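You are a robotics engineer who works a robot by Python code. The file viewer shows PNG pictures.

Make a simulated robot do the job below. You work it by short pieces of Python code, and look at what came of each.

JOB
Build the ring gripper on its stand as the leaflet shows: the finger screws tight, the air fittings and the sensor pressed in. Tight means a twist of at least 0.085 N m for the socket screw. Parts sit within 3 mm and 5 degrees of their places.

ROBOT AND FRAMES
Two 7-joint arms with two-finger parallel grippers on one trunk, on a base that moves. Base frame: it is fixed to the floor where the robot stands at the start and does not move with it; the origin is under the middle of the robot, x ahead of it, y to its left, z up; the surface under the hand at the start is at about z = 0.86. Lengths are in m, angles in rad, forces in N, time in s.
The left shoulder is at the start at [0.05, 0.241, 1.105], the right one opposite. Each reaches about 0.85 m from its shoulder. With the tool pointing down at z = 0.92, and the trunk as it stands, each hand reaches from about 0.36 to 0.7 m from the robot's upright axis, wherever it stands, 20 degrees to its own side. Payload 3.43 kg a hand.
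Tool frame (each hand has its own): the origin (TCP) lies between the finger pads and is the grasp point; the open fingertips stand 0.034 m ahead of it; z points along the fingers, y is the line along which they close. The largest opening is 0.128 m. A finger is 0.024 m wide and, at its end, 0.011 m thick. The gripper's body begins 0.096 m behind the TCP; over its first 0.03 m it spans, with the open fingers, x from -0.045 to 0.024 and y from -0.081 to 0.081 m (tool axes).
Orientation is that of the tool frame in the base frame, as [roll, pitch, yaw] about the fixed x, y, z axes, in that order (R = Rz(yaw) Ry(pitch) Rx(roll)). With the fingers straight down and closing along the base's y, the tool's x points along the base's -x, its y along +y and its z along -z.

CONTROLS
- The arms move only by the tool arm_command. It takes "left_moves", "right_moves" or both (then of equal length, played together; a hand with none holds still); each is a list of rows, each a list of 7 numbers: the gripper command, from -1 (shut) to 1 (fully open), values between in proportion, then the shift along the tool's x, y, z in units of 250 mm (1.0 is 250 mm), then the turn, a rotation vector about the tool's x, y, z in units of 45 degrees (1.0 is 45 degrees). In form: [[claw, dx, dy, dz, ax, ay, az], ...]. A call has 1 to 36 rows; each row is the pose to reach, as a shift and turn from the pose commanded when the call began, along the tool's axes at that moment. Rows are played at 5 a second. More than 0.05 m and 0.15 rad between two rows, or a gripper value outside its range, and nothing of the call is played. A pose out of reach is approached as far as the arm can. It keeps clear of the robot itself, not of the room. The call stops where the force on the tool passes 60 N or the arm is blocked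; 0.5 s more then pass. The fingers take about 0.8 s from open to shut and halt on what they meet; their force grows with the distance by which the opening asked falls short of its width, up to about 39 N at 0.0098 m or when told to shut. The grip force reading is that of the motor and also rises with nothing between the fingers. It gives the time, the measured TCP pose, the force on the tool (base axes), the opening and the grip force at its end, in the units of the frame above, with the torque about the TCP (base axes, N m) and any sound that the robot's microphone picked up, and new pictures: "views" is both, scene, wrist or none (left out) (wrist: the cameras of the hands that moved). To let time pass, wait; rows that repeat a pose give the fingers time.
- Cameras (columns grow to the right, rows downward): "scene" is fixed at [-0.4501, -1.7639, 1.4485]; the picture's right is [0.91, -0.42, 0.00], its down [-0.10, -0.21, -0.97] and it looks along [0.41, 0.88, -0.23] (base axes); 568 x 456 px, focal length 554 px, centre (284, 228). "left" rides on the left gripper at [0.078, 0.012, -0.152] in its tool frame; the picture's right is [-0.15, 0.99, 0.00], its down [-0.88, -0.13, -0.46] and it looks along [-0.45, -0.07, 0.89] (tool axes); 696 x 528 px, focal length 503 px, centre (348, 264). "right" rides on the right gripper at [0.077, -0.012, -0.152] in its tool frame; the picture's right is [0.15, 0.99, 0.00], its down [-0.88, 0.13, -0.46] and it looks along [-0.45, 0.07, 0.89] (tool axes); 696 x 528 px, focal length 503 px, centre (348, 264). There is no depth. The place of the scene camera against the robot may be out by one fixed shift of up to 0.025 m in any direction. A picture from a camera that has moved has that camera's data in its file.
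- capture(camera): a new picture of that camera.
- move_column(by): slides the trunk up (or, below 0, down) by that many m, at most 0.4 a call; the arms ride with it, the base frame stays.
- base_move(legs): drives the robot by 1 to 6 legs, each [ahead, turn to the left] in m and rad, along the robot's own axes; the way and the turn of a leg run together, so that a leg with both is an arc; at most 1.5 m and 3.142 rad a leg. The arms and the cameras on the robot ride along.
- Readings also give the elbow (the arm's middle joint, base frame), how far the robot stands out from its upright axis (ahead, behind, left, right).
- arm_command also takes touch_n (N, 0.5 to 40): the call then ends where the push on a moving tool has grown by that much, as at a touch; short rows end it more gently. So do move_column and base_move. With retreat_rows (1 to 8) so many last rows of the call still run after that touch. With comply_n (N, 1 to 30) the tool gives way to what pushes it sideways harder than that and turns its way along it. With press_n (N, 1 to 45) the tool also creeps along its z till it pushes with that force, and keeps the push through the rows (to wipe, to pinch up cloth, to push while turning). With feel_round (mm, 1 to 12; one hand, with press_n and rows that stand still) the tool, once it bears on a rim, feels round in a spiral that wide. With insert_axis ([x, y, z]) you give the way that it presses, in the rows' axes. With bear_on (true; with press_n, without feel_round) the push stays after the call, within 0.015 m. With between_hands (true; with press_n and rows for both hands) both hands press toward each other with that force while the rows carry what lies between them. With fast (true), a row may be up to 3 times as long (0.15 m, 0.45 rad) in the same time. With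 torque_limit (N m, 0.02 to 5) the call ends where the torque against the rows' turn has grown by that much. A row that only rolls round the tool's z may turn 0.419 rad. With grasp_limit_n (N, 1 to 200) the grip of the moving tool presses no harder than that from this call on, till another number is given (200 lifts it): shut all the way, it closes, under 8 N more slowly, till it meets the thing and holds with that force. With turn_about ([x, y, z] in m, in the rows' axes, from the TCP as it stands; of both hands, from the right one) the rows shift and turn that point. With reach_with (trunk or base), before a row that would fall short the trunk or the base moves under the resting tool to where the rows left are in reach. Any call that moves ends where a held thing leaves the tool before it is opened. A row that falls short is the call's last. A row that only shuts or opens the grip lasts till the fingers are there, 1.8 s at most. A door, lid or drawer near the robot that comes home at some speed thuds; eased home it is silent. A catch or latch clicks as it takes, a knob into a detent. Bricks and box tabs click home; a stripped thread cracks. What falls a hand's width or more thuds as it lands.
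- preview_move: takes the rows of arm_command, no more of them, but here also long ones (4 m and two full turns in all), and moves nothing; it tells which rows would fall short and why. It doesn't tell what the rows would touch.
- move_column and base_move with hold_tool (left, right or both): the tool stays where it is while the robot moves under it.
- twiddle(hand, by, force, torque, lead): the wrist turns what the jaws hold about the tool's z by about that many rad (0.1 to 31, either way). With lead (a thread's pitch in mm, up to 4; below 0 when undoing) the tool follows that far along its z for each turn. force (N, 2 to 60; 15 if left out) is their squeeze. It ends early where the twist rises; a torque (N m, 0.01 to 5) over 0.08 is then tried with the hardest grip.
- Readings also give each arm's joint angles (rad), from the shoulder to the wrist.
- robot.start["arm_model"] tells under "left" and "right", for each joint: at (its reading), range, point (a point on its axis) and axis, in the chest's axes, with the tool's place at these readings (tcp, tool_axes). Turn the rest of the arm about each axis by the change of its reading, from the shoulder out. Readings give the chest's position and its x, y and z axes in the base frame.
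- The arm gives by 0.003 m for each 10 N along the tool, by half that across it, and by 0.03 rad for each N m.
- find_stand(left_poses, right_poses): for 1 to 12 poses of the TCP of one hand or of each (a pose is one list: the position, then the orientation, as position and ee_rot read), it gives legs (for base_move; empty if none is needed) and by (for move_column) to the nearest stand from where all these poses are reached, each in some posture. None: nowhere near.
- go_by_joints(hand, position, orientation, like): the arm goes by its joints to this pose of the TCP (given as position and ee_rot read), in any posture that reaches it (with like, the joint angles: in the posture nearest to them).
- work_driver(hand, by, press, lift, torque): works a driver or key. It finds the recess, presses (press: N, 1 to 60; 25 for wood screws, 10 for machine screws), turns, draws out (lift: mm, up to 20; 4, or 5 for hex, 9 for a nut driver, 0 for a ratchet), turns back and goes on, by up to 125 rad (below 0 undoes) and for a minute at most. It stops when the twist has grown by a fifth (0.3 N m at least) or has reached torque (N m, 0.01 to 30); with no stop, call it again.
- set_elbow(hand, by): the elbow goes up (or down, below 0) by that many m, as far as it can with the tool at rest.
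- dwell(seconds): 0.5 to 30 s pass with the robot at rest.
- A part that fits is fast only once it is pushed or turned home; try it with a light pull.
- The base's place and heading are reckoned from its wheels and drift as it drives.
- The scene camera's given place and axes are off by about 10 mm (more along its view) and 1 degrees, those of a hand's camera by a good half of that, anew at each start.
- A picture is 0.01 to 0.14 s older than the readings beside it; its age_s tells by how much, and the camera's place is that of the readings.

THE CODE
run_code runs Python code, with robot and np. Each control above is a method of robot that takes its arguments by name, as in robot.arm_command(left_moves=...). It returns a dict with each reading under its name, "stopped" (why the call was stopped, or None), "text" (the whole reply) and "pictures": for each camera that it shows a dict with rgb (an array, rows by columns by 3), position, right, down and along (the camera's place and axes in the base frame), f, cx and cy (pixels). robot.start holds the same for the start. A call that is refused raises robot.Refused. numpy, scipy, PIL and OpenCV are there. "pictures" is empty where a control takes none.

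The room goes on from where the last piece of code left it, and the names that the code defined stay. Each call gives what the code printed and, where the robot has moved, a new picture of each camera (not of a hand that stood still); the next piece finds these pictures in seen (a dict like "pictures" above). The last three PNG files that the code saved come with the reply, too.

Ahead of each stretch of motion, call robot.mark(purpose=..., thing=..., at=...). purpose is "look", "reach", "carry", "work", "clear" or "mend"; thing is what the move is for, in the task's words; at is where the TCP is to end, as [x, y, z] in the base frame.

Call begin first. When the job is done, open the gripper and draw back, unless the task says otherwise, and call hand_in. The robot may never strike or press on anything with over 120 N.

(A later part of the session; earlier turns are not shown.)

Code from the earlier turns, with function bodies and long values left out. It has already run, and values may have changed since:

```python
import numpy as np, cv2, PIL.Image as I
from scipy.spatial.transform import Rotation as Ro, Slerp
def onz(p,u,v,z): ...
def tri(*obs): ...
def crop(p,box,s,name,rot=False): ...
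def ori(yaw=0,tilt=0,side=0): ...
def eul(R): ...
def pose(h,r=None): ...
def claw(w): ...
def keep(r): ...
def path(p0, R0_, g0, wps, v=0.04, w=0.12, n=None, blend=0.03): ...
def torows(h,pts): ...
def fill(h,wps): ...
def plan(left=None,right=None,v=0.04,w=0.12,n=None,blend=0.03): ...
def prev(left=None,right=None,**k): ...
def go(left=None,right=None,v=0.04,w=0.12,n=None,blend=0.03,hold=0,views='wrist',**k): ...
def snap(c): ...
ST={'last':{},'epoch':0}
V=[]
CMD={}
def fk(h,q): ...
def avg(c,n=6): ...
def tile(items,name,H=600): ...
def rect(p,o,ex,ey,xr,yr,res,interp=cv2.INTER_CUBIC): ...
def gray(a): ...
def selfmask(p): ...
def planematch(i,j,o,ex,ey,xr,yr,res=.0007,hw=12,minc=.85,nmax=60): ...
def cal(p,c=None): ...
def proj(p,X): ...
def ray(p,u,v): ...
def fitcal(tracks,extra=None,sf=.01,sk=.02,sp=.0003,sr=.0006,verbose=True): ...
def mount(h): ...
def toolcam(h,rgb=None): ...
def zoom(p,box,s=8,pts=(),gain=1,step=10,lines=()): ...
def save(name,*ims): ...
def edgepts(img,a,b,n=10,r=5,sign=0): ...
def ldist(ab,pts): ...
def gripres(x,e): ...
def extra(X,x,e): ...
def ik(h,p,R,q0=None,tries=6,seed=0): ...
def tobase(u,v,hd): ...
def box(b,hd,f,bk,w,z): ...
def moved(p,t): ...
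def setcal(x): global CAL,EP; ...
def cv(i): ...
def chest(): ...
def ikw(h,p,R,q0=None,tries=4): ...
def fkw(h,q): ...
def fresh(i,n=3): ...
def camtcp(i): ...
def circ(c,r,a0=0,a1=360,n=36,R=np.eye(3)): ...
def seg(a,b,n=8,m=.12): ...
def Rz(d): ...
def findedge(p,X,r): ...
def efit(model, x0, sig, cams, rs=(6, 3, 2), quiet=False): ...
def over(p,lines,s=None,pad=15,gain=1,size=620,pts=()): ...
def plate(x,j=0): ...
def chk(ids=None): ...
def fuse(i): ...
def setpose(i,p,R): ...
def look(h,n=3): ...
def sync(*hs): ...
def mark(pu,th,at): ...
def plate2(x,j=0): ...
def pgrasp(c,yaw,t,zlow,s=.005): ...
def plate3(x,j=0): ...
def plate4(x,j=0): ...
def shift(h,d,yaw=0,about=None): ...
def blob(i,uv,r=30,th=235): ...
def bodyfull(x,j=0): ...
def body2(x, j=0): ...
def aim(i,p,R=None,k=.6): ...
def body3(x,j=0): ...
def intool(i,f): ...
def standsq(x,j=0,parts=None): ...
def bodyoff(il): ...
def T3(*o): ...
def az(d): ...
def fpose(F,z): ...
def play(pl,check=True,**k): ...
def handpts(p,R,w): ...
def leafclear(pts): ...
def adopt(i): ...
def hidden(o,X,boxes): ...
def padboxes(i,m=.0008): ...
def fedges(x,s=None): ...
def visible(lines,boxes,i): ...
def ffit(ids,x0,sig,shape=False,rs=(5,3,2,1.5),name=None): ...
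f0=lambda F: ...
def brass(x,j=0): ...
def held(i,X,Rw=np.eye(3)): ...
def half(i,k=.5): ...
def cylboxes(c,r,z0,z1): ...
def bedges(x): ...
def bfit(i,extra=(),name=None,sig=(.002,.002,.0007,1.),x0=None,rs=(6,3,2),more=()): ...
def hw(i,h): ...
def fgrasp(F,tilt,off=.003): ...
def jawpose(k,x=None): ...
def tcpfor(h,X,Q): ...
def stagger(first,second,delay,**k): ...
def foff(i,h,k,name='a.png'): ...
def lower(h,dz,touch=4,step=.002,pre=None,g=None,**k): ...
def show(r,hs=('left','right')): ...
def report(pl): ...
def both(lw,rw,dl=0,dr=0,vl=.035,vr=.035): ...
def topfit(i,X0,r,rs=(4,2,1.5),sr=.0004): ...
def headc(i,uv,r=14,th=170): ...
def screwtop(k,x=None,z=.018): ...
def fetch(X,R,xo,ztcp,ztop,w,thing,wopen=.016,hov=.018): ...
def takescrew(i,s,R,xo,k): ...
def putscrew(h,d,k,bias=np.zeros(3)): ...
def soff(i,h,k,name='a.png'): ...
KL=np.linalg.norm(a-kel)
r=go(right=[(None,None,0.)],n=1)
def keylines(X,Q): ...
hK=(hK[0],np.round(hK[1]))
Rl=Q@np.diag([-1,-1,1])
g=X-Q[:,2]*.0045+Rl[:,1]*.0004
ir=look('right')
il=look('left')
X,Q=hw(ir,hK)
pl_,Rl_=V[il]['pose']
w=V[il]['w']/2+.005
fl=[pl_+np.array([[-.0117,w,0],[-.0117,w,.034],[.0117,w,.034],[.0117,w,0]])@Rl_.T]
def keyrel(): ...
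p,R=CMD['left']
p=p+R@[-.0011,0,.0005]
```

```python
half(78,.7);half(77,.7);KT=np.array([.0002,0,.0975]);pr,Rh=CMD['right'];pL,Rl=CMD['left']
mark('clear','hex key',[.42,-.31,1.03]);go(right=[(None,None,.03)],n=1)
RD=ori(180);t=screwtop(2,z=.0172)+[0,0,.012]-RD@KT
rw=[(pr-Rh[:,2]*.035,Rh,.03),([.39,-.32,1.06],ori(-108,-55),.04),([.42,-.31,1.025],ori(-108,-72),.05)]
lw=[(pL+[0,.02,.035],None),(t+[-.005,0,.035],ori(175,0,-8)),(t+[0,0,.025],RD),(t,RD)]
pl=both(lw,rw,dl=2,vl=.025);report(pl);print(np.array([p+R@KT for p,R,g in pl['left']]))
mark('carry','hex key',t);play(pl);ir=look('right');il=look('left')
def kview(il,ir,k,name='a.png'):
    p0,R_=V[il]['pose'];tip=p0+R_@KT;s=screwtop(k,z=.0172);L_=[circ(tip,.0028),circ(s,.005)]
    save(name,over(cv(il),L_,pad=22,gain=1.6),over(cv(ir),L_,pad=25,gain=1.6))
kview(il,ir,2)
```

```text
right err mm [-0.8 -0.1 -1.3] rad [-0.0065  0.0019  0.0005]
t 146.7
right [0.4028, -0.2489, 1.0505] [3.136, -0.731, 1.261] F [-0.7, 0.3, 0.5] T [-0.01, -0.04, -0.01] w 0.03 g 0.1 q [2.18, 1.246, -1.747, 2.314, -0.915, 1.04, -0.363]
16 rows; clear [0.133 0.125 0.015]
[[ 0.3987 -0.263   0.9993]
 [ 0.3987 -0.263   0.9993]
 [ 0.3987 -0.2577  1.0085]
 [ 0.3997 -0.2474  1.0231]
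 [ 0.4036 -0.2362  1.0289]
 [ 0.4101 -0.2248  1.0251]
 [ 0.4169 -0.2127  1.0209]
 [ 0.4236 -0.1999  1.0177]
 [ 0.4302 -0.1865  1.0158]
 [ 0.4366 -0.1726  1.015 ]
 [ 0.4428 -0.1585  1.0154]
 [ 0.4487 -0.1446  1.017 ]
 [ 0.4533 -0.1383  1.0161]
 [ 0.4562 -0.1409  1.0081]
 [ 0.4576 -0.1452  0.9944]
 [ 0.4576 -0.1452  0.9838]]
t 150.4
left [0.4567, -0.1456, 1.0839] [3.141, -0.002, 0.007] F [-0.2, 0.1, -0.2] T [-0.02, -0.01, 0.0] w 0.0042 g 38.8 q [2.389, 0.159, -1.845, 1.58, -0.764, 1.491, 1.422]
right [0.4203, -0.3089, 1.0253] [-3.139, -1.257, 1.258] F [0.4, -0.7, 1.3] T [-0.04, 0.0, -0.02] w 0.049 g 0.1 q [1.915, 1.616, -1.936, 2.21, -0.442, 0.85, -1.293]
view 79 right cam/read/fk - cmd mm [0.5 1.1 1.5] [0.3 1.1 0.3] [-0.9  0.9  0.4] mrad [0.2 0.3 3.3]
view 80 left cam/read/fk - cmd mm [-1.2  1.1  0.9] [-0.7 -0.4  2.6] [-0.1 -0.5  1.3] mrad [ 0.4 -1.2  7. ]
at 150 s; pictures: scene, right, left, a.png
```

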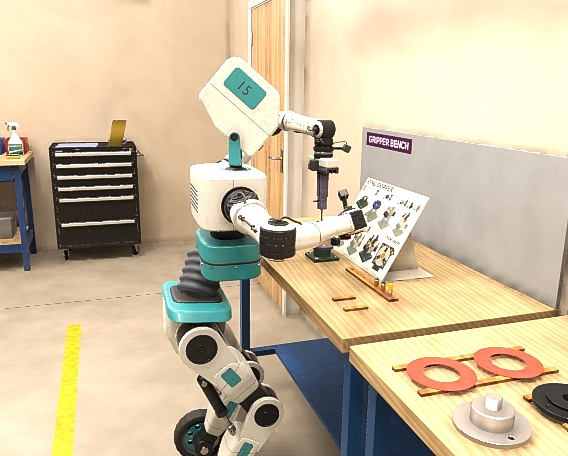

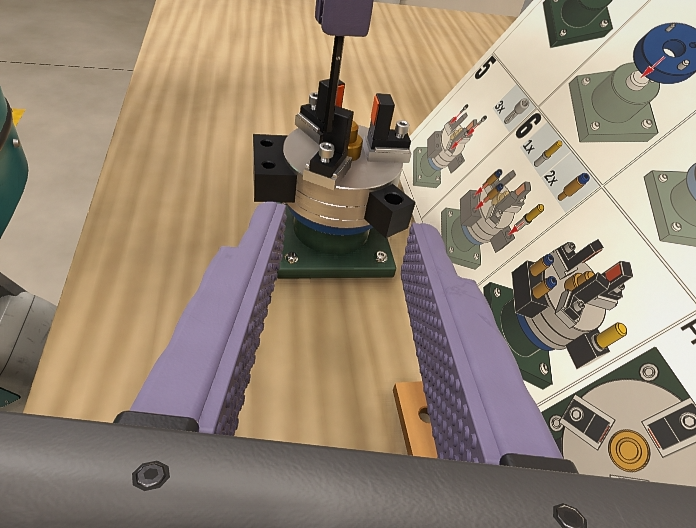

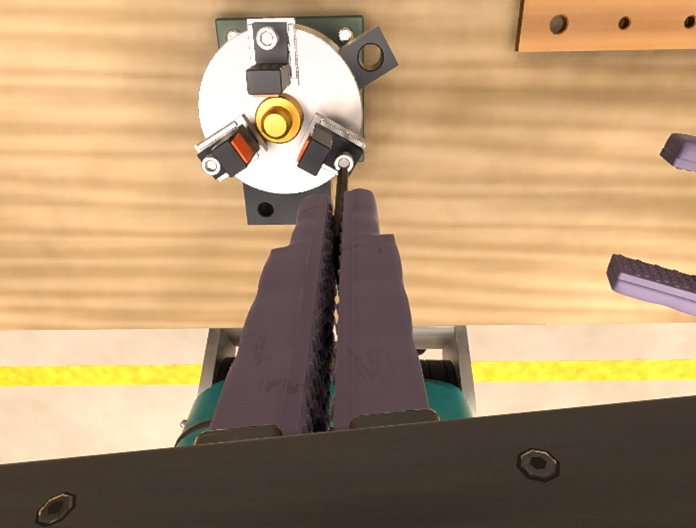

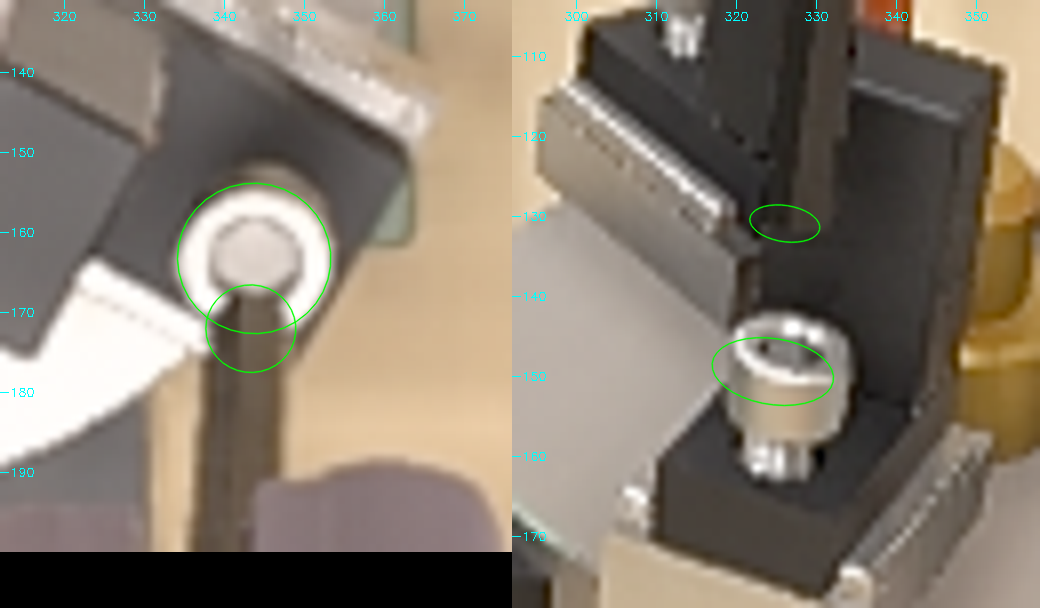

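```python
def headfit(il,k,z):
    s=screwtop(k);s[2]=z;uv=headc(il,proj(cv(il),s),12,200);return onz(cv(il),*uv,z)
def tipw(il): 
    p0,R_=V[il]['pose'];return p0+R_@KT
s=onz(cv(80),344,163.4,.973);d=s-tipw(80);print(d*1000)
HS=[headfit(80,k,.973) for k in(0,1)]+[s];print(HS)
go(left=[shift('left',np.r_[d[:2]*.6,d[2]+.0065])],v=.012);il=look('left');ir=look('right');print((s-tipw(il))*1000);kview(il,ir,2,'b.png')
assert np.linalg.norm((s-tipw(il))[:2])<.0016
mark('work','socket screw',CMD['left'][0]-[0,0,.012])
r=keep(robot.work_driver(hand='left',by=40,press=10,lift=5,torque=.13));show(r,['left']);sync('left');il=look('left');ir=look('right');kview(il,ir,2);print(tipw(il))
```

```text
[  0.8735  -0.2675 -12.3986]
head [266.72  38.33] 11.7
head [211.14 165.95] 9.28
[array([ 0.5214, -0.1178,  0.973 ]), array([ 0.4656, -0.0765,  0.973 ]), array([ 0.4579, -0.1453,  0.973 ])]
left err mm [-0.8 -1.5  1.5] rad [-0.0006 -0.002   0.006 ]
t 151.0
left [0.4571, -0.1468, 1.0769] [3.141, -0.002, 0.006] F [-0.1, -0.2, -0.6] T [0.0, 0.0, 0.02] w 0.0042 g 39.3 q [2.381, 0.157, -1.848, 1.588, -0.771, 1.477, 1.426]
view 81 left cam/read/fk - cmd mm [ 0.  -1.3  0.9] [-0.8 -1.5  1.5] [-0.7 -2.1  1.9] mrad [-0.8 -1.4  5.7]
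view 82 right cam/read/fk - cmd mm [0.3 1.1 1.7] [0.1 1.1 0.4] [-1.1  0.7  0.4] mrad [ 0.2 -0.   2.7]
[ 0.1305  1.6802 -6.3595]
Traceback (most recent call last):
  File "code81", line 9, in <module>
    assert np.linalg.norm((s-tipw(il))[:2])<.0016
           ^^^^^^^^^^^^^^^^^^^^^^^^^^^^^^^^^^^^^^
AssertionError
at 151 s; pictures: scene, left, b.png
```

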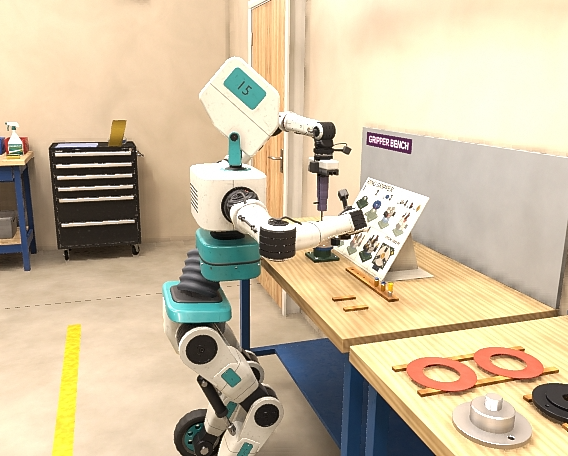

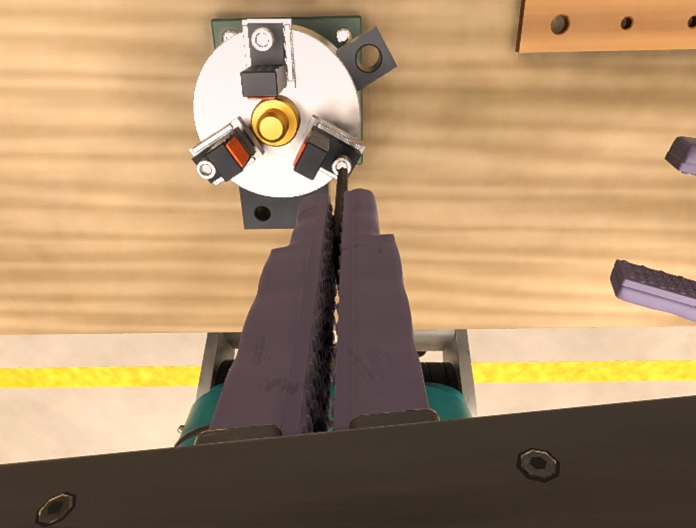

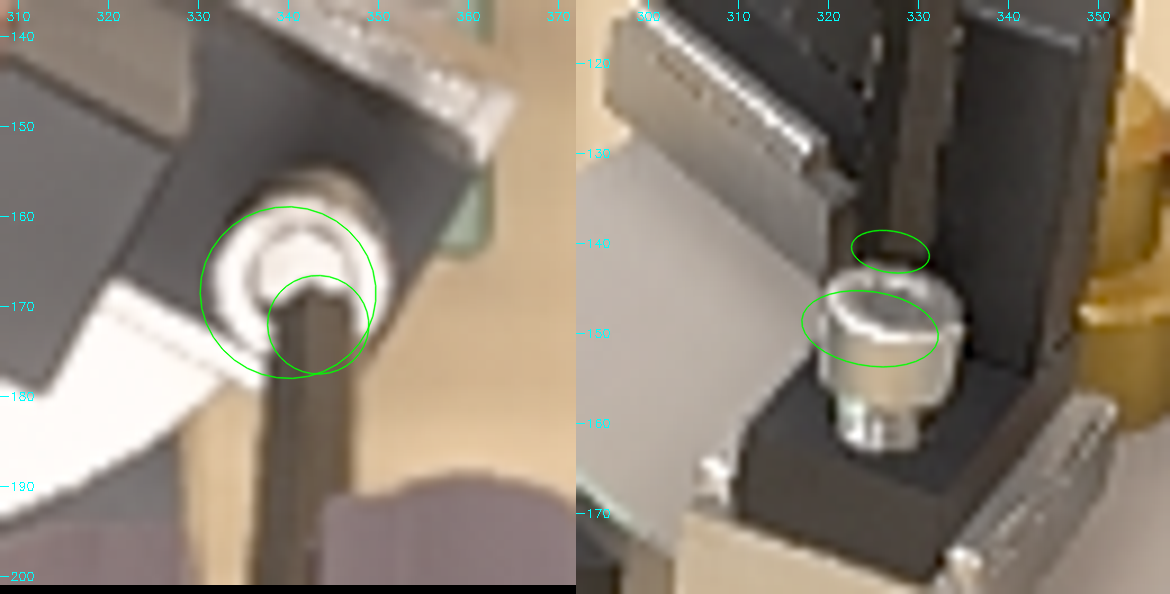

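```python
print((onz(cv(81),341.7,167,.973)-tipw(81))*1000)
mark('work','socket screw',CMD['left'][0]-[0,0,.012])
r=keep(robot.work_driver(hand='left',by=40,press=10,lift=5,torque=.13));show(r,['left']);sync('left');il=look('left');ir=look('right');kview(il,ir,2);print(tipw(il))
```

```text
[ 0.8707  0.8199 -6.3595]
t 206.4
left [0.4576, -0.1469, 1.0739] [3.133, 0.005, 2.185] F [-0.6, 0.0, 0.5] T [0.0, 0.06, 0.01] w 0.0042 g 38.9 q [1.868, 0.148, -1.248, 1.602, -1.257, 1.916, -2.4]
  > turned: 12.462
view 83 left cam/read/fk - cmd mm [-1.2  3.  -1.2] [-1.3  0.2 -0.6] [ 1.3 -0.2  0.6] mrad [ 0.9  0.9 -1. ]
view 84 right cam/read/fk - cmd mm [0.1 1.6 0.6] [-1.3  1.2  0.7] [ 0.5 -0.4  0.9] mrad [0.4 0.5 2.6]
[ 0.4592 -0.1457  0.9766]
at 206 s; pictures: scene, left, a.png
```

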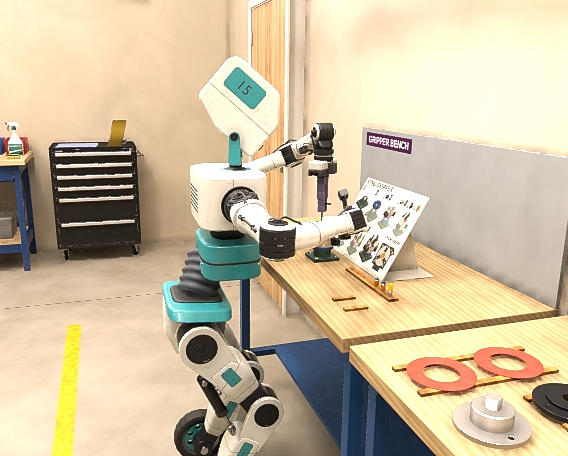

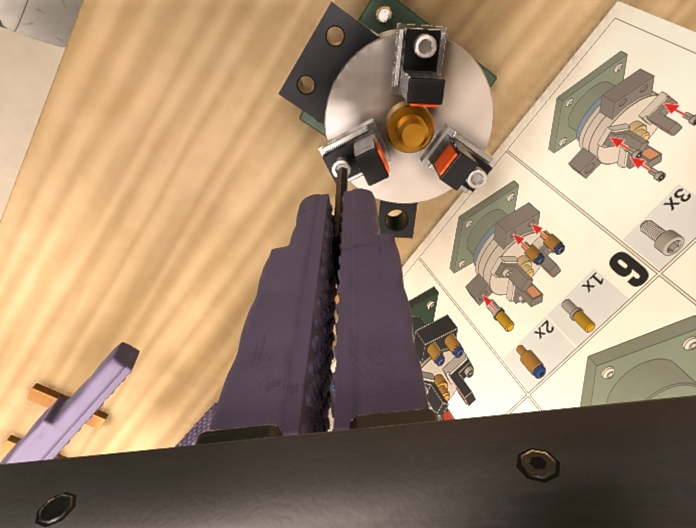

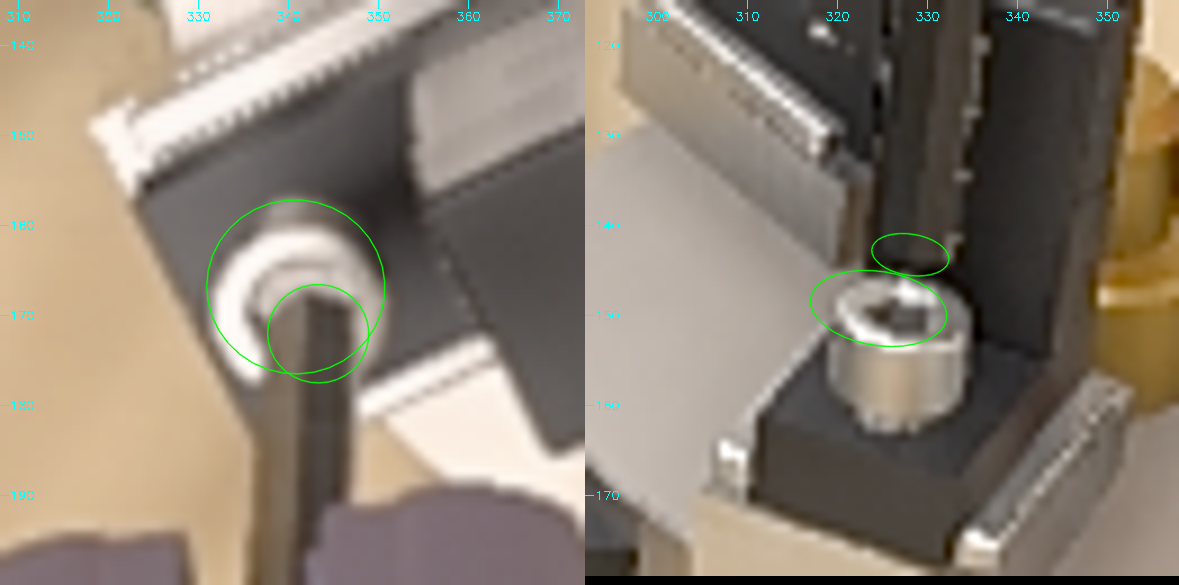

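```python
def drive(k,tq=.13):
    mark('work','socket screw',CMD['left'][0]-[0,0,.01])
    r=keep(robot.work_driver(hand='left',by=40,press=10,lift=5,torque=tq));show(r,['left']);sync('left');il=look('left');ir=look('right');kview(il,ir,k);print('tip',tipw(il),'lean deg',np.degrees(V[il]['pose'][1][:2,2]));return r,il,ir
r,il,ir=drive(2)
```

```text
t 239.5
left [0.457, -0.1471, 1.0634] [-3.137, -0.002, -0.431] F [-0.2, 0.4, -0.5] T [0.03, 0.01, 0.01] w 0.0043 g 38.7 q [2.334, 0.166, -1.822, 1.618, -0.826, 1.473, 1.03]
  > turned: 12.025
  > stopped: the twist has grown
view 85 left cam/read/fk - cmd mm [-0.   2.  -0.6] [-1.3  0.2 -0.6] [ 1.3 -0.2  0.6] mrad [ 0.2 -0.   0.1]
view 86 right cam/read/fk - cmd mm [0.1 1.7 0.5] [-1.3  1.3  0.6] [ 0.7 -0.4  1.3] mrad [0.5 0.5 2.9]
tip [ 0.4589 -0.1464  0.9662] lean deg [0.2271 0.2191]
at 240 s; pictures: scene, left, a.png
```

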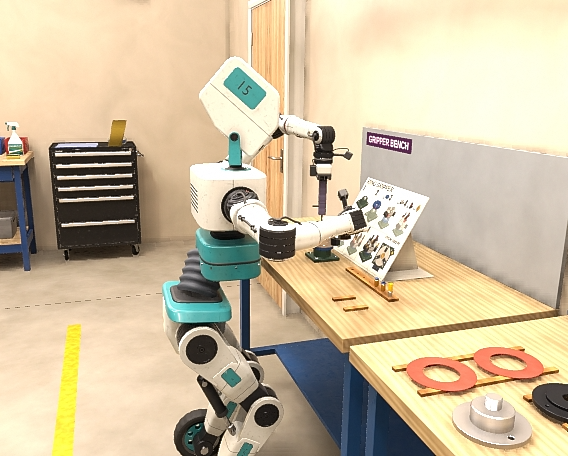

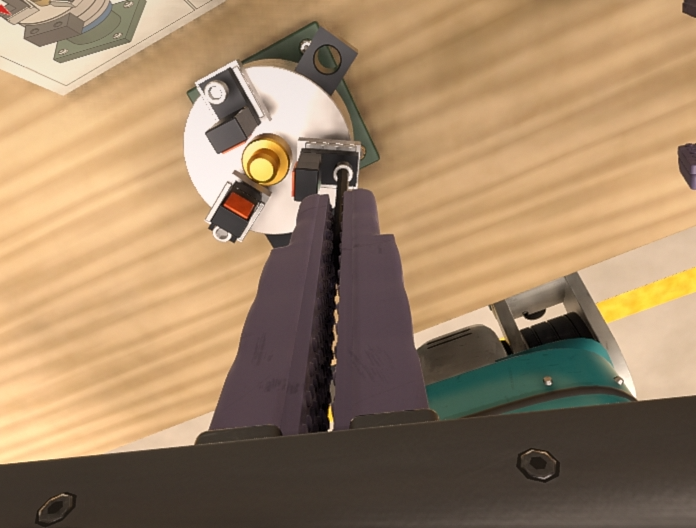

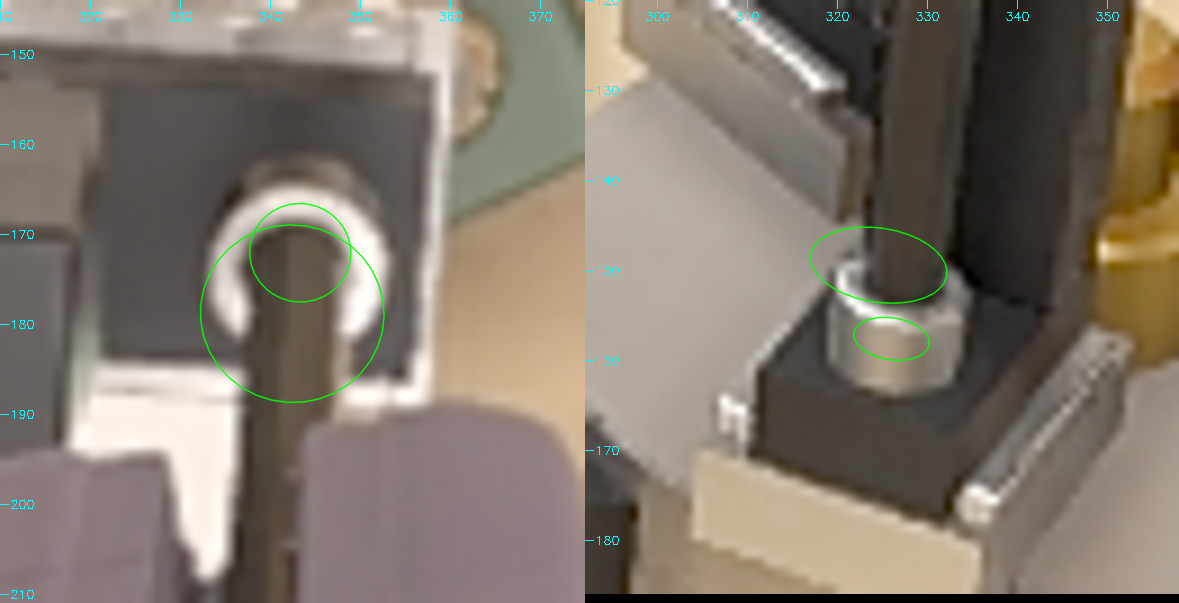

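```python
def checktwist(tq=.14,amax=.36,st=.02):
    p,R=CMD['left'];rows=[[-1,0,0,0,0,0,float(a/(np.pi/4))] for a in np.arange(st,amax+1e-6,st)]
    y0=pose('left')[1];r=keep(robot.arm_command(left_moves=rows,torque_limit=tq));show(r,['left']);sync('left');print('turned',Ro.from_matrix(y0.T@pose('left')[1]).as_rotvec());return r
r=checktwist();ir=look('right');il=look('left');kview(il,ir,2)
```

```text
t 241.4
left [0.4568, -0.1466, 1.0633] [-3.134, 0.002, -0.545] F [0.1, 0.4, 0.3] T [0.03, 0.05, 0.05] w 0.0043 g 38.9 q [2.313, 0.169, -1.799, 1.616, -0.845, 1.491, 0.927]
  > stopped in row 8 (left hand): the torque grew by the amount asked; the commanded pose is now the measured one
turned [ 0.003  -0.0033  0.114 ]
view 87 right cam/read/fk - cmd mm [0.1 1.7 0.4] [-1.3  1.3  0.6] [ 0.8 -0.3  1.4] mrad [0.4 0.2 2.4]
view 88 left cam/read/fk - cmd mm [-0.4  3.4 -0.1] [-1.3  0.5 -0.5] [ 1.3 -0.5  0.5] mrad [-0.1 -0.5 -0.2]
at 241 s; pictures: scene, left, a.png
```

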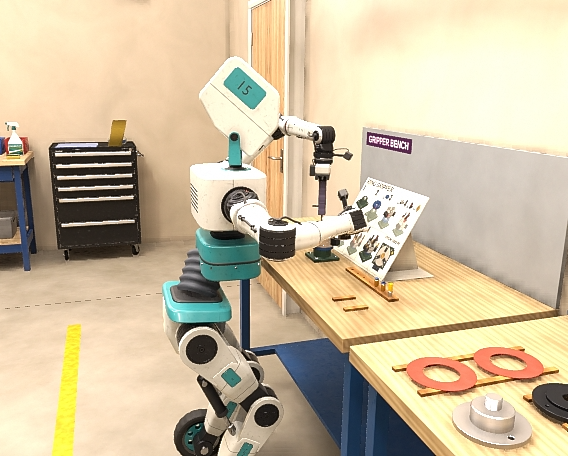

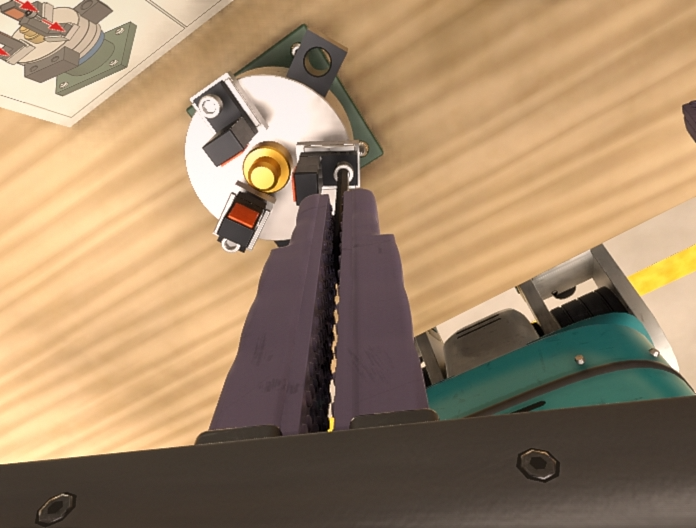

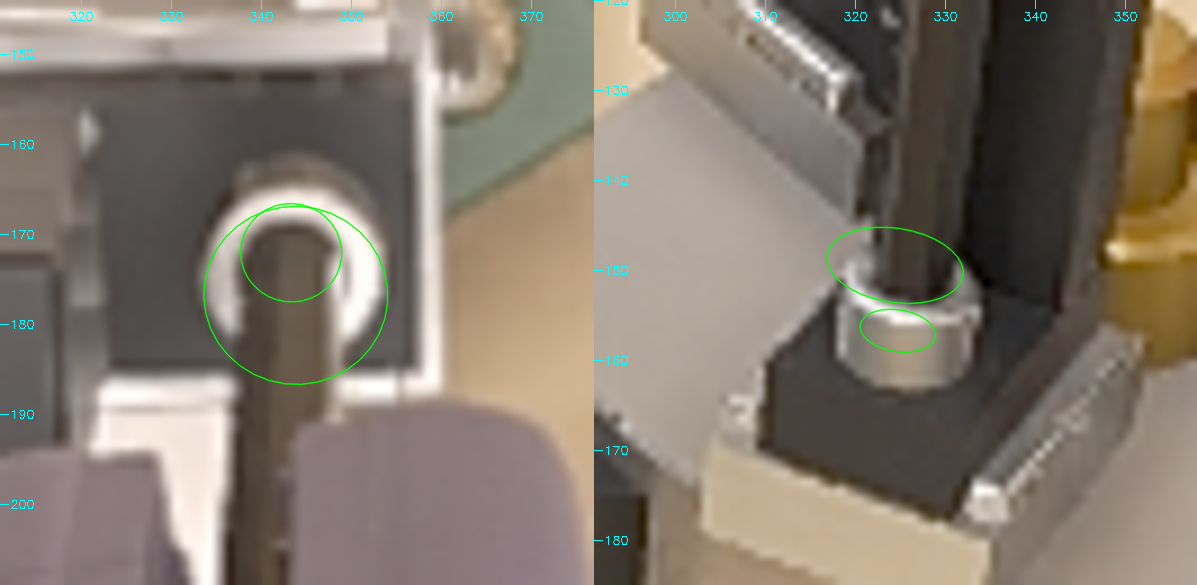

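```python
def toscrew(k,yaw):
    p,R=CMD['left'];Rn=ori(yaw);t=HS[k]+[0,0,.011]-Rn@KT
    mark('reach','socket screw',t)
    pl=plan(left=[(p+[0,0,.012],Rz(1.5)@R),(p+[0,0,.046],Rz(4)@R),(np.r_[t[:2],p[2]+.046],Rz(-6)@Rn),(t,Rn)],v=.014,w=.14,blend=.012);report(pl)
    play(pl);il=look('left');ir=look('right');s=headfit(il,k,.973);d=s-tipw(il);print(s,'d mm',d*1000,'lean deg',np.degrees(V[il]['pose'][1][:2,2]));kview(il,ir,k);return d,il
d,il=toscrew(1,215)
```

```text
14 rows; clear [0.159]
t 244.5
left [0.4644, -0.0748, 1.0812] [3.137, 0.001, 0.614] F [0.1, 0.6, -0.1] T [-0.01, 0.01, 0.0] w 0.0042 g 39.1 q [2.552, 0.328, -2.044, 1.761, -0.675, 1.401, 1.88]
view 89 left cam/read/fk - cmd mm [-1.   2.6 -1.4] [-1.1  1.8 -0.3] [1.8 0.1 0.3] mrad [-4.2 -2.   2.3]
view 90 right cam/read/fk - cmd mm [0.1 1.7 0.5] [-1.3  1.3  0.6] [ 0.5 -0.3  0.9] mrad [0.4 0.6 2.6]
head [349.09 169.21] 11.96
[ 0.4656 -0.0787  0.973 ] d mm [ -0.1668  -3.2935 -10.5235] lean deg [ 0.1127 -0.241 ]
at 245 s; pictures: scene, left, a.png
```

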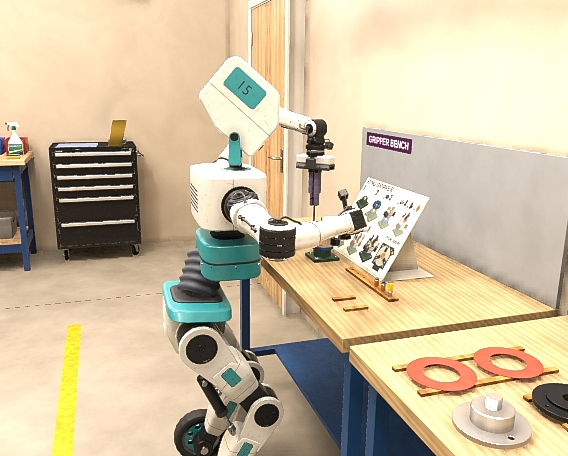

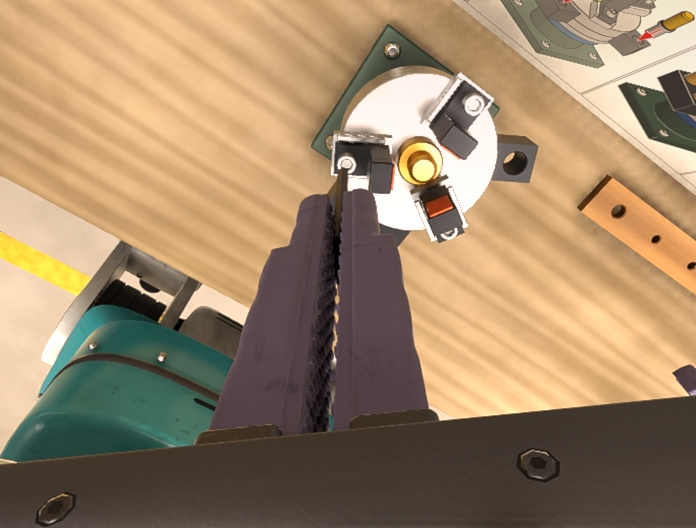

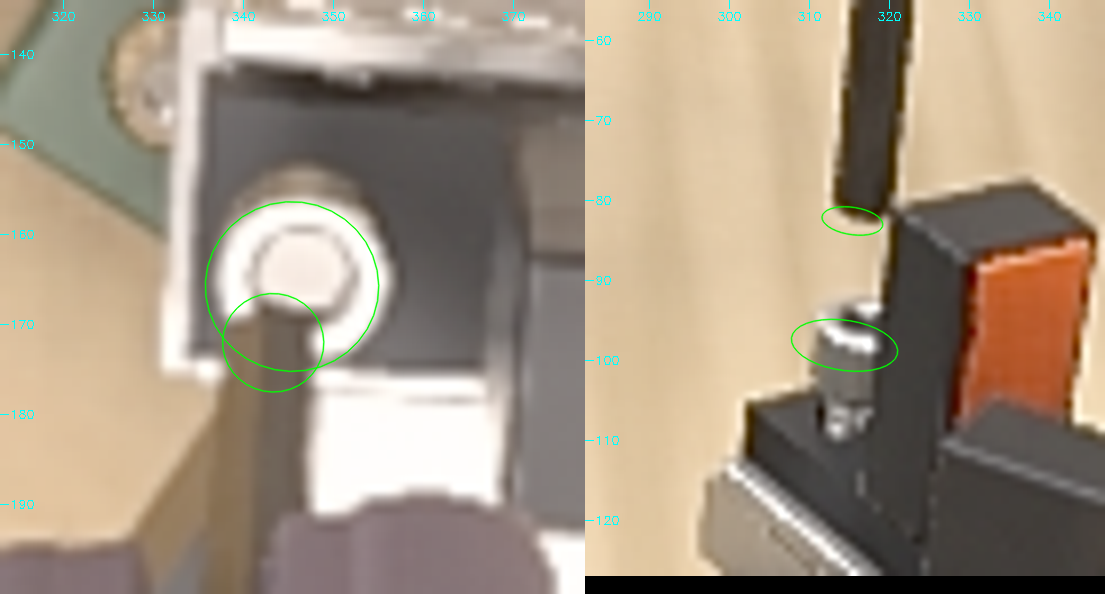

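```python
KT=np.array([0.,-.0002,.0972])
def settle(il,uv,k):
    s=onz(cv(il),*uv,.973);d=s-tipw(il);print(s,d*1000)
    go(left=[shift('left',np.r_[d[:2]*.8,d[2]+.0055])],v=.012);i=look('left');ir=look('right');kview(i,ir,k,'b.png');d=s-tipw(i);print(d*1000);return d
d=settle(89,(346.7,164.7),1)
if np.linalg.norm(d[:2])<.0017: r,il,ir=drive(1,.14)
```

```text
[ 0.4671 -0.0765  0.973 ] [  1.6749  -1.1581 -10.8228]
left err mm [-0.9  2.  -0.6] rad [-0.0027 -0.0007  0.0031]
t 245.1
left [0.4659, -0.0756, 1.0756] [3.139, 0.001, 0.614] F [0.7, 1.0, 0.5] T [-0.05, -0.03, -0.02] w 0.0042 g 39.4 q [2.543, 0.323, -2.047, 1.765, -0.682, 1.389, 1.881]
view 91 left cam/read/fk - cmd mm [-0.4  2.7  0.7] [-0.9  2.  -0.6] [ 1.4 -0.7  0.5] mrad [-3.9 -0.9  1. ]
view 92 right cam/read/fk - cmd mm [0.1 1.6 0.5] [-1.3  1.2  0.5] [ 0.5 -0.4  0.9] mrad [0.5 0.6 2.6]
[ 0.2893 -0.0698 -6.1776]
t 307.6
left [0.4664, -0.0744, 1.0734] [3.136, 0.004, 2.16] F [0.7, 0.7, -0.4] T [0.03, 0.03, 0.03] w 0.0042 g 39.3 q [1.859, 0.368, -1.229, 1.77, -1.204, 1.937, -2.461]
  > turned: 5.428
view 93 left cam/read/fk - cmd mm [-0.  -0.8 -0.3] [ 0.   0.5 -0.5] [-0.  -0.5  0.5] mrad [ 0.8  0.4 -0.6]
view 94 right cam/read/fk - cmd mm [0.1 1.6 0.6] [-1.3  1.3  0.7] [-1.2  1.3  0.4] mrad [0.7 0.4 2. ]
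tip [ 0.4669 -0.0752  0.9765] lean deg [0.4064 0.0586]
at 308 s; pictures: scene, left, b.png, a.png
```

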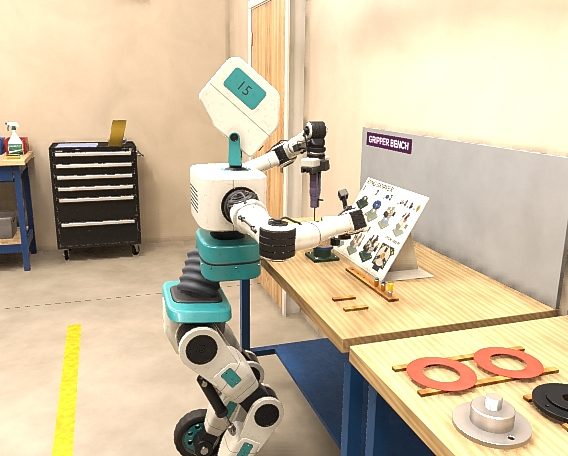

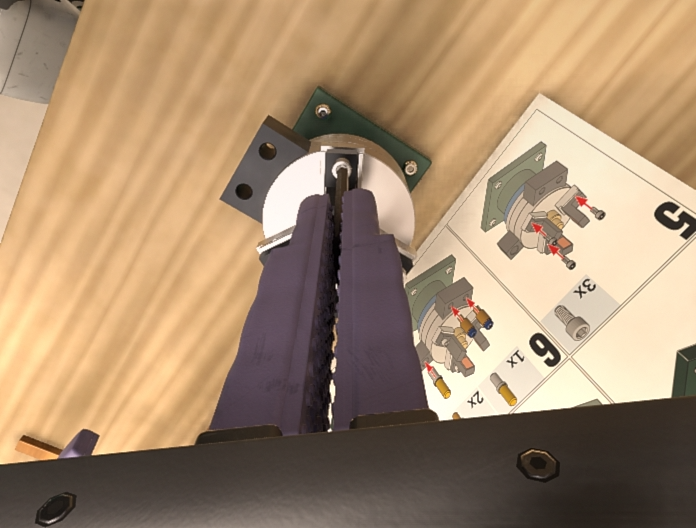

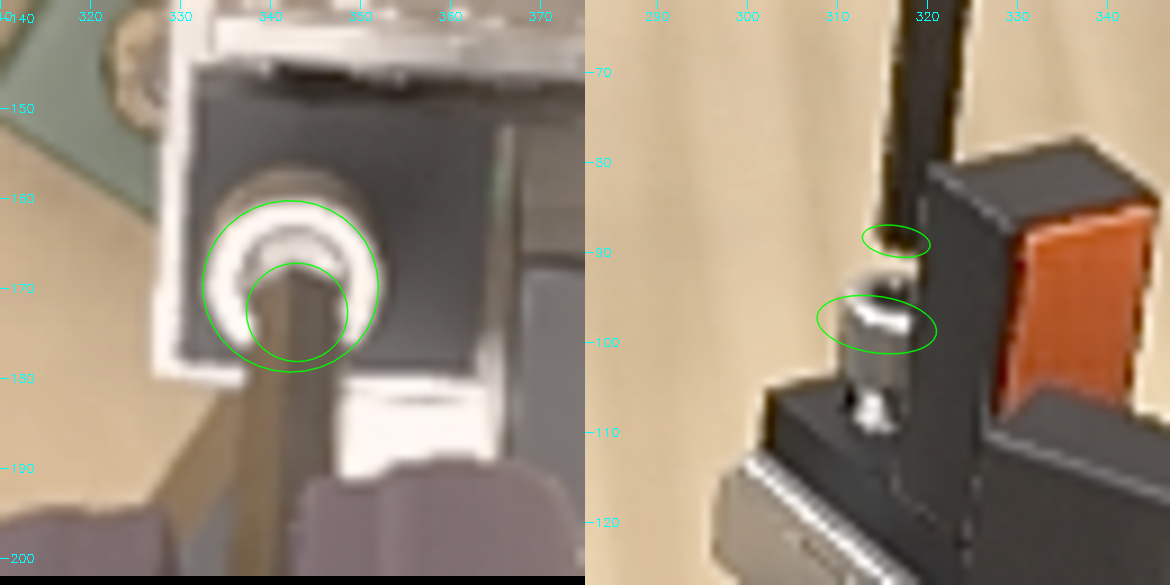

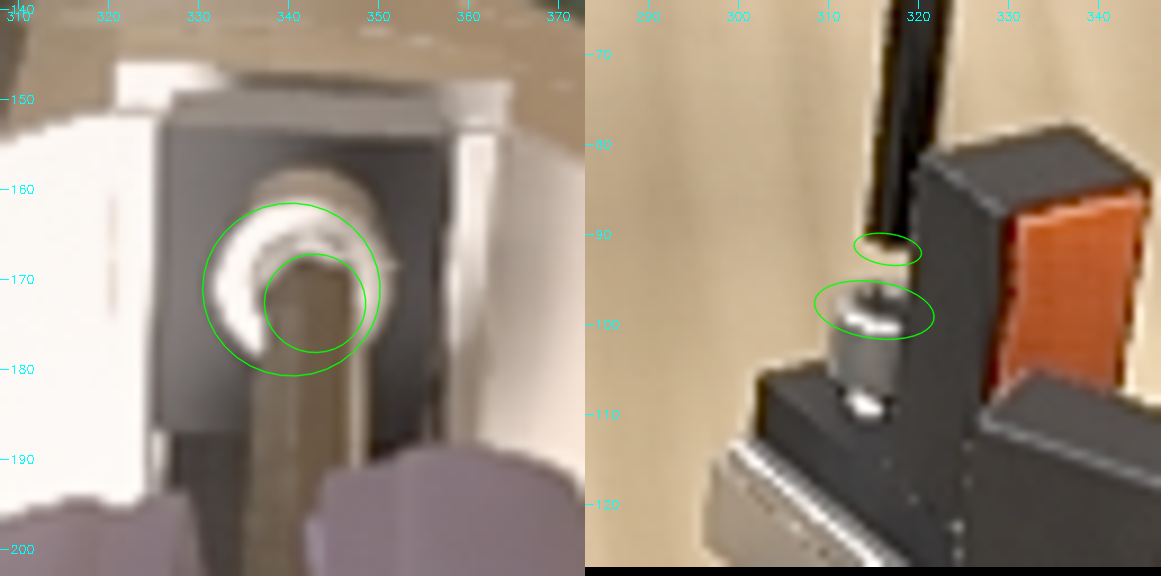

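```python
r,il,ir=drive(1,.14)
```

```text
t 346.6
left [0.4681, -0.076, 1.0637] [-3.141, 0.004, -2.528] F [-0.6, -0.5, 0.8] T [0.03, -0.03, -0.02] w 0.0043 g 39.0 q [1.969, 0.403, -1.393, 1.784, -1.133, 1.806, -0.916]
  > turned: 14.224
  > stopped: the twist has grown
view 95 left cam/read/fk - cmd mm [ 0.4 -0.6 -0.5] [ 0.5 -0.1 -0.1] [-0.5  0.1  0.1] mrad [-0.3  0.  -0.6]
view 96 right cam/read/fk - cmd mm [0.1 1.6 0.5] [-1.4  1.3  0.6] [-1.3  1.5  1. ] mrad [0.6 0.6 3.1]
tip [ 0.4681 -0.076   0.9664] lean deg [0.1774 0.1173]
at 347 s; pictures: scene, left, a.png
```

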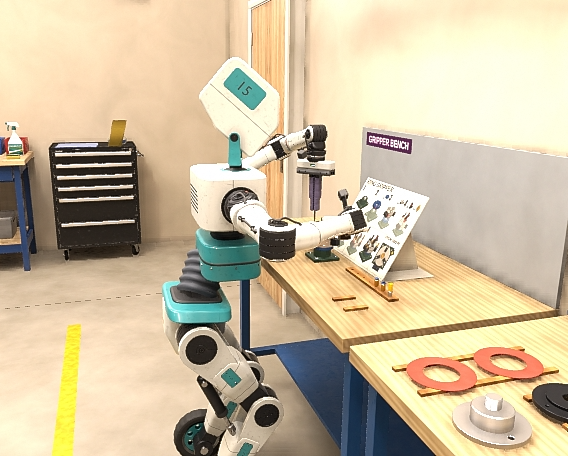

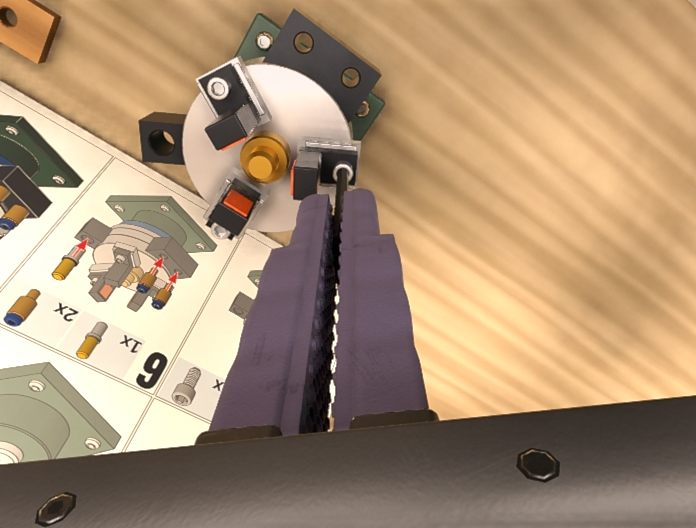

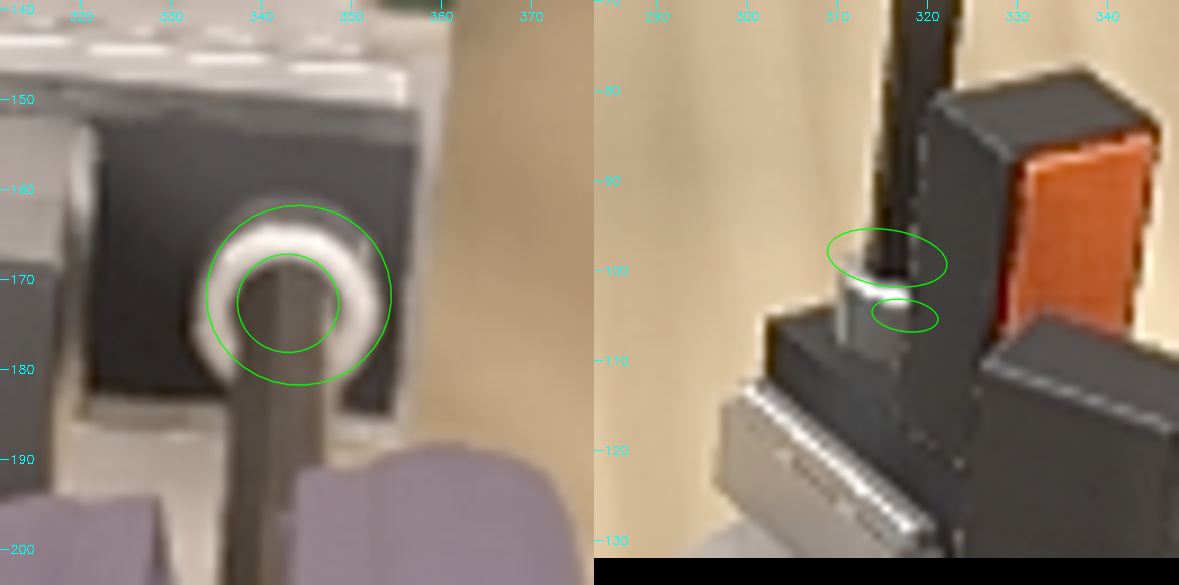

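```python
r=checktwist()
if r['stopped']: d,il=toscrew(0,100)
```

```text
t 348.3
left [0.468, -0.0763, 1.0639] [3.141, 0.007, -2.639] F [0.3, -0.2, -0.4] T [0.01, -0.01, 0.05] w 0.0043 g 39.3 q [2.011, 0.408, -1.442, 1.787, -1.108, 1.77, -1.044]
  > stopped in row 7 (left hand): the torque grew by the amount asked; the commanded pose is now the measured one
turned [-0.0006 -0.003   0.111 ]
15 rows; clear [0.114]
t 351.7
left [0.5214, -0.1197, 1.0806] [3.14, 0.004, -1.396] F [0.6, 0.5, -0.1] T [-0.02, 0.03, -0.02] w 0.0042 g 38.8 q [2.183, 0.237, -1.71, 1.445, -0.983, 1.662, -0.059]
view 97 left cam/read/fk - cmd mm [ 0.4 -0.2 -0.2] [ 0.2 -1.9 -0.6] [-0.4 -0.8 -0.2] mrad [ 1.9  2.  -0.7]
view 98 right cam/read/fk - cmd mm [0.2 1.6 0.4] [-1.2  1.2  0.5] [-1.7  1.4 -0.6] mrad [0.6 0.6 2.2]
head [345.13 171.59] 11.64
[ 0.5202 -0.116   0.973 ] d mm [ -1.0361   2.6217 -10.6532] lean deg [-0.116   0.1077]
at 352 s; pictures: scene, left, a.png
```

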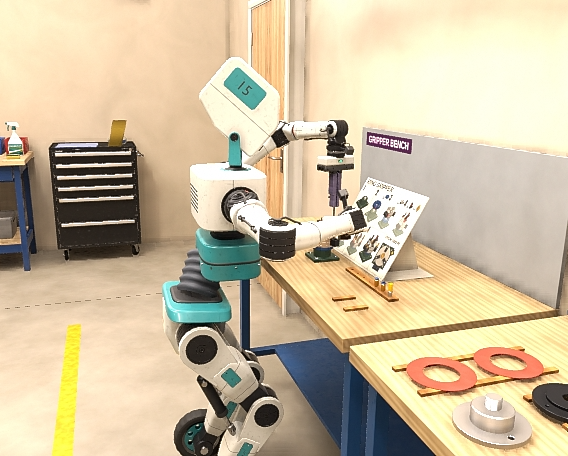

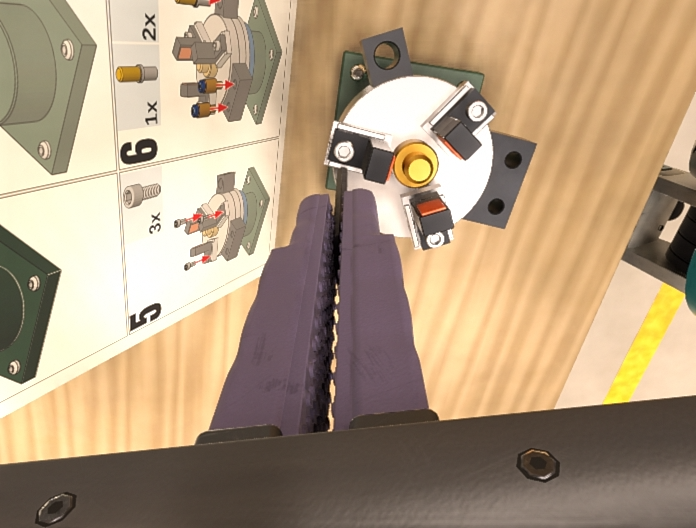

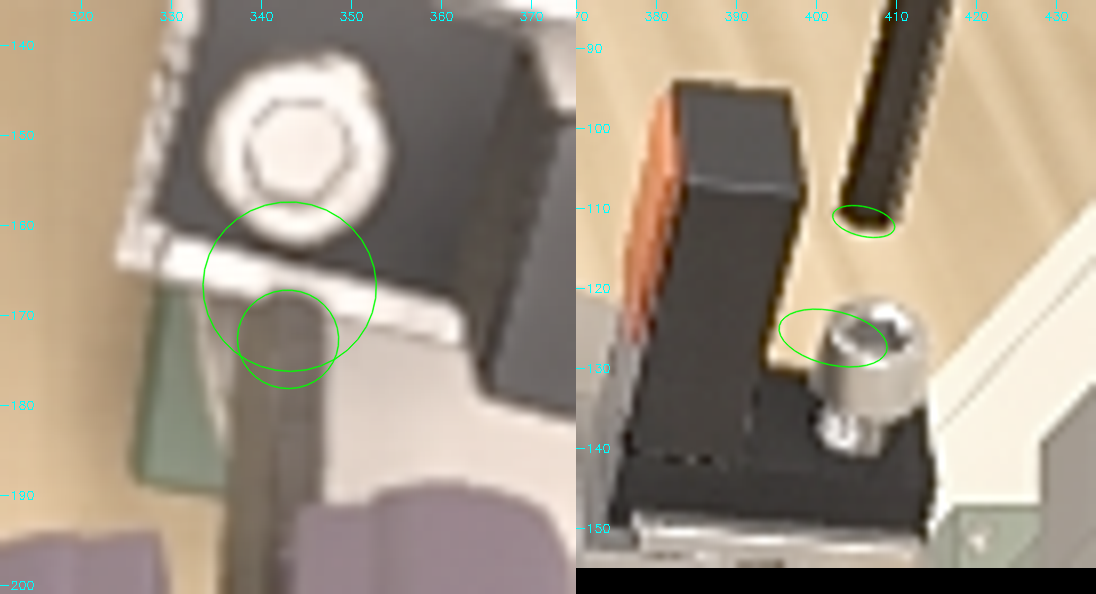

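```python
print(ST['last']['text'])
save('b.png',zoom(96,(240,60,430,290),3,gain=1.5),zoom(98,(240,60,430,290),3,gain=1.5))
c=cv(97);b=onz(c,420,168,.971);s0=onz(c,344,152,.973);s2=onz(c,477.5,111,.969);s1=onz(c,435,240,.969);print(b,s0,s1,s2,az(s0-b),az(s1-b),az(s2-b))
xx=bfit(97,name='a.png',x0=[b[0],b[1],.948,az(s0-b),0,0],sig=(.003,.003,.004,3,3,3),rs=(8,5,3,2))
x95=bfit(95)
```

```text
time_s: 351.7
left_position: [0.5214, -0.1197, 1.0806]
left_ee_rot: [3.14, 0.004, -1.396]
left_ft_force: [0.6, 0.5, -0.1]
left_ft_torque: [-0.02, 0.03, -0.02]
left_gripper_width: 0.0042
left_gripper_force: 38.8
left_joint angles: [2.183, 0.237, -1.71, 1.445, -0.983, 1.662, -0.059]
left_elbow: [0.4409, 0.1649, 1.2771]
right_position: [0.4188, -0.3088, 1.0255]
right_ee_rot: [-3.141, -1.257, 1.258]
right_ft_force: [0.2, 0.4, -0.1]
right_ft_torque: [-0.01, 0.0, 0.02]
right_gripper_width: 0.049
right_gripper_force: 0.0
right_joint angles: [1.915, 1.618, -1.936, 2.211, -0.442, 0.85, -1.292]
right_elbow: [0.0702, -0.6363, 1.1015]
left joints allow a turn about the tool's z of: [2.967, -3.491]
trunk travel left (down, up): [-0.277, 0.124]
robot x, y, heading: [0.0964, -0.0818, -0.142]
stands out: [0.496, 0.28, 0.357, 0.614]
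chest position: [0.0946, -0.081, 1.1054]
chest axes: [[0.9895, -0.1444, -0.0001], [0.1444, 0.9895, 0.0], [0.0001, 0.0, 1.0]]
stops so far: 1
[ 0.4813 -0.1186  0.971 ] [ 0.5211 -0.1262  0.973 ] [ 0.4685 -0.0769  0.969 ] [ 0.4553 -0.148   0.969 ] -10.783215887332776 107.11374330420529 -131.51452253695211
fit [  0.4827  -0.116    0.9509 -12.1548   4.7153  -1.1057] sd [0.0001 0.0001 0.0003 0.0563 0.3215 0.2623] rms 0.38
fit [ 0.4829 -0.1133  0.9474 -7.9311] sd [0.     0.     0.0002 0.0408] rms 0.25
at 352 s; pictures: b.png, a.png
```

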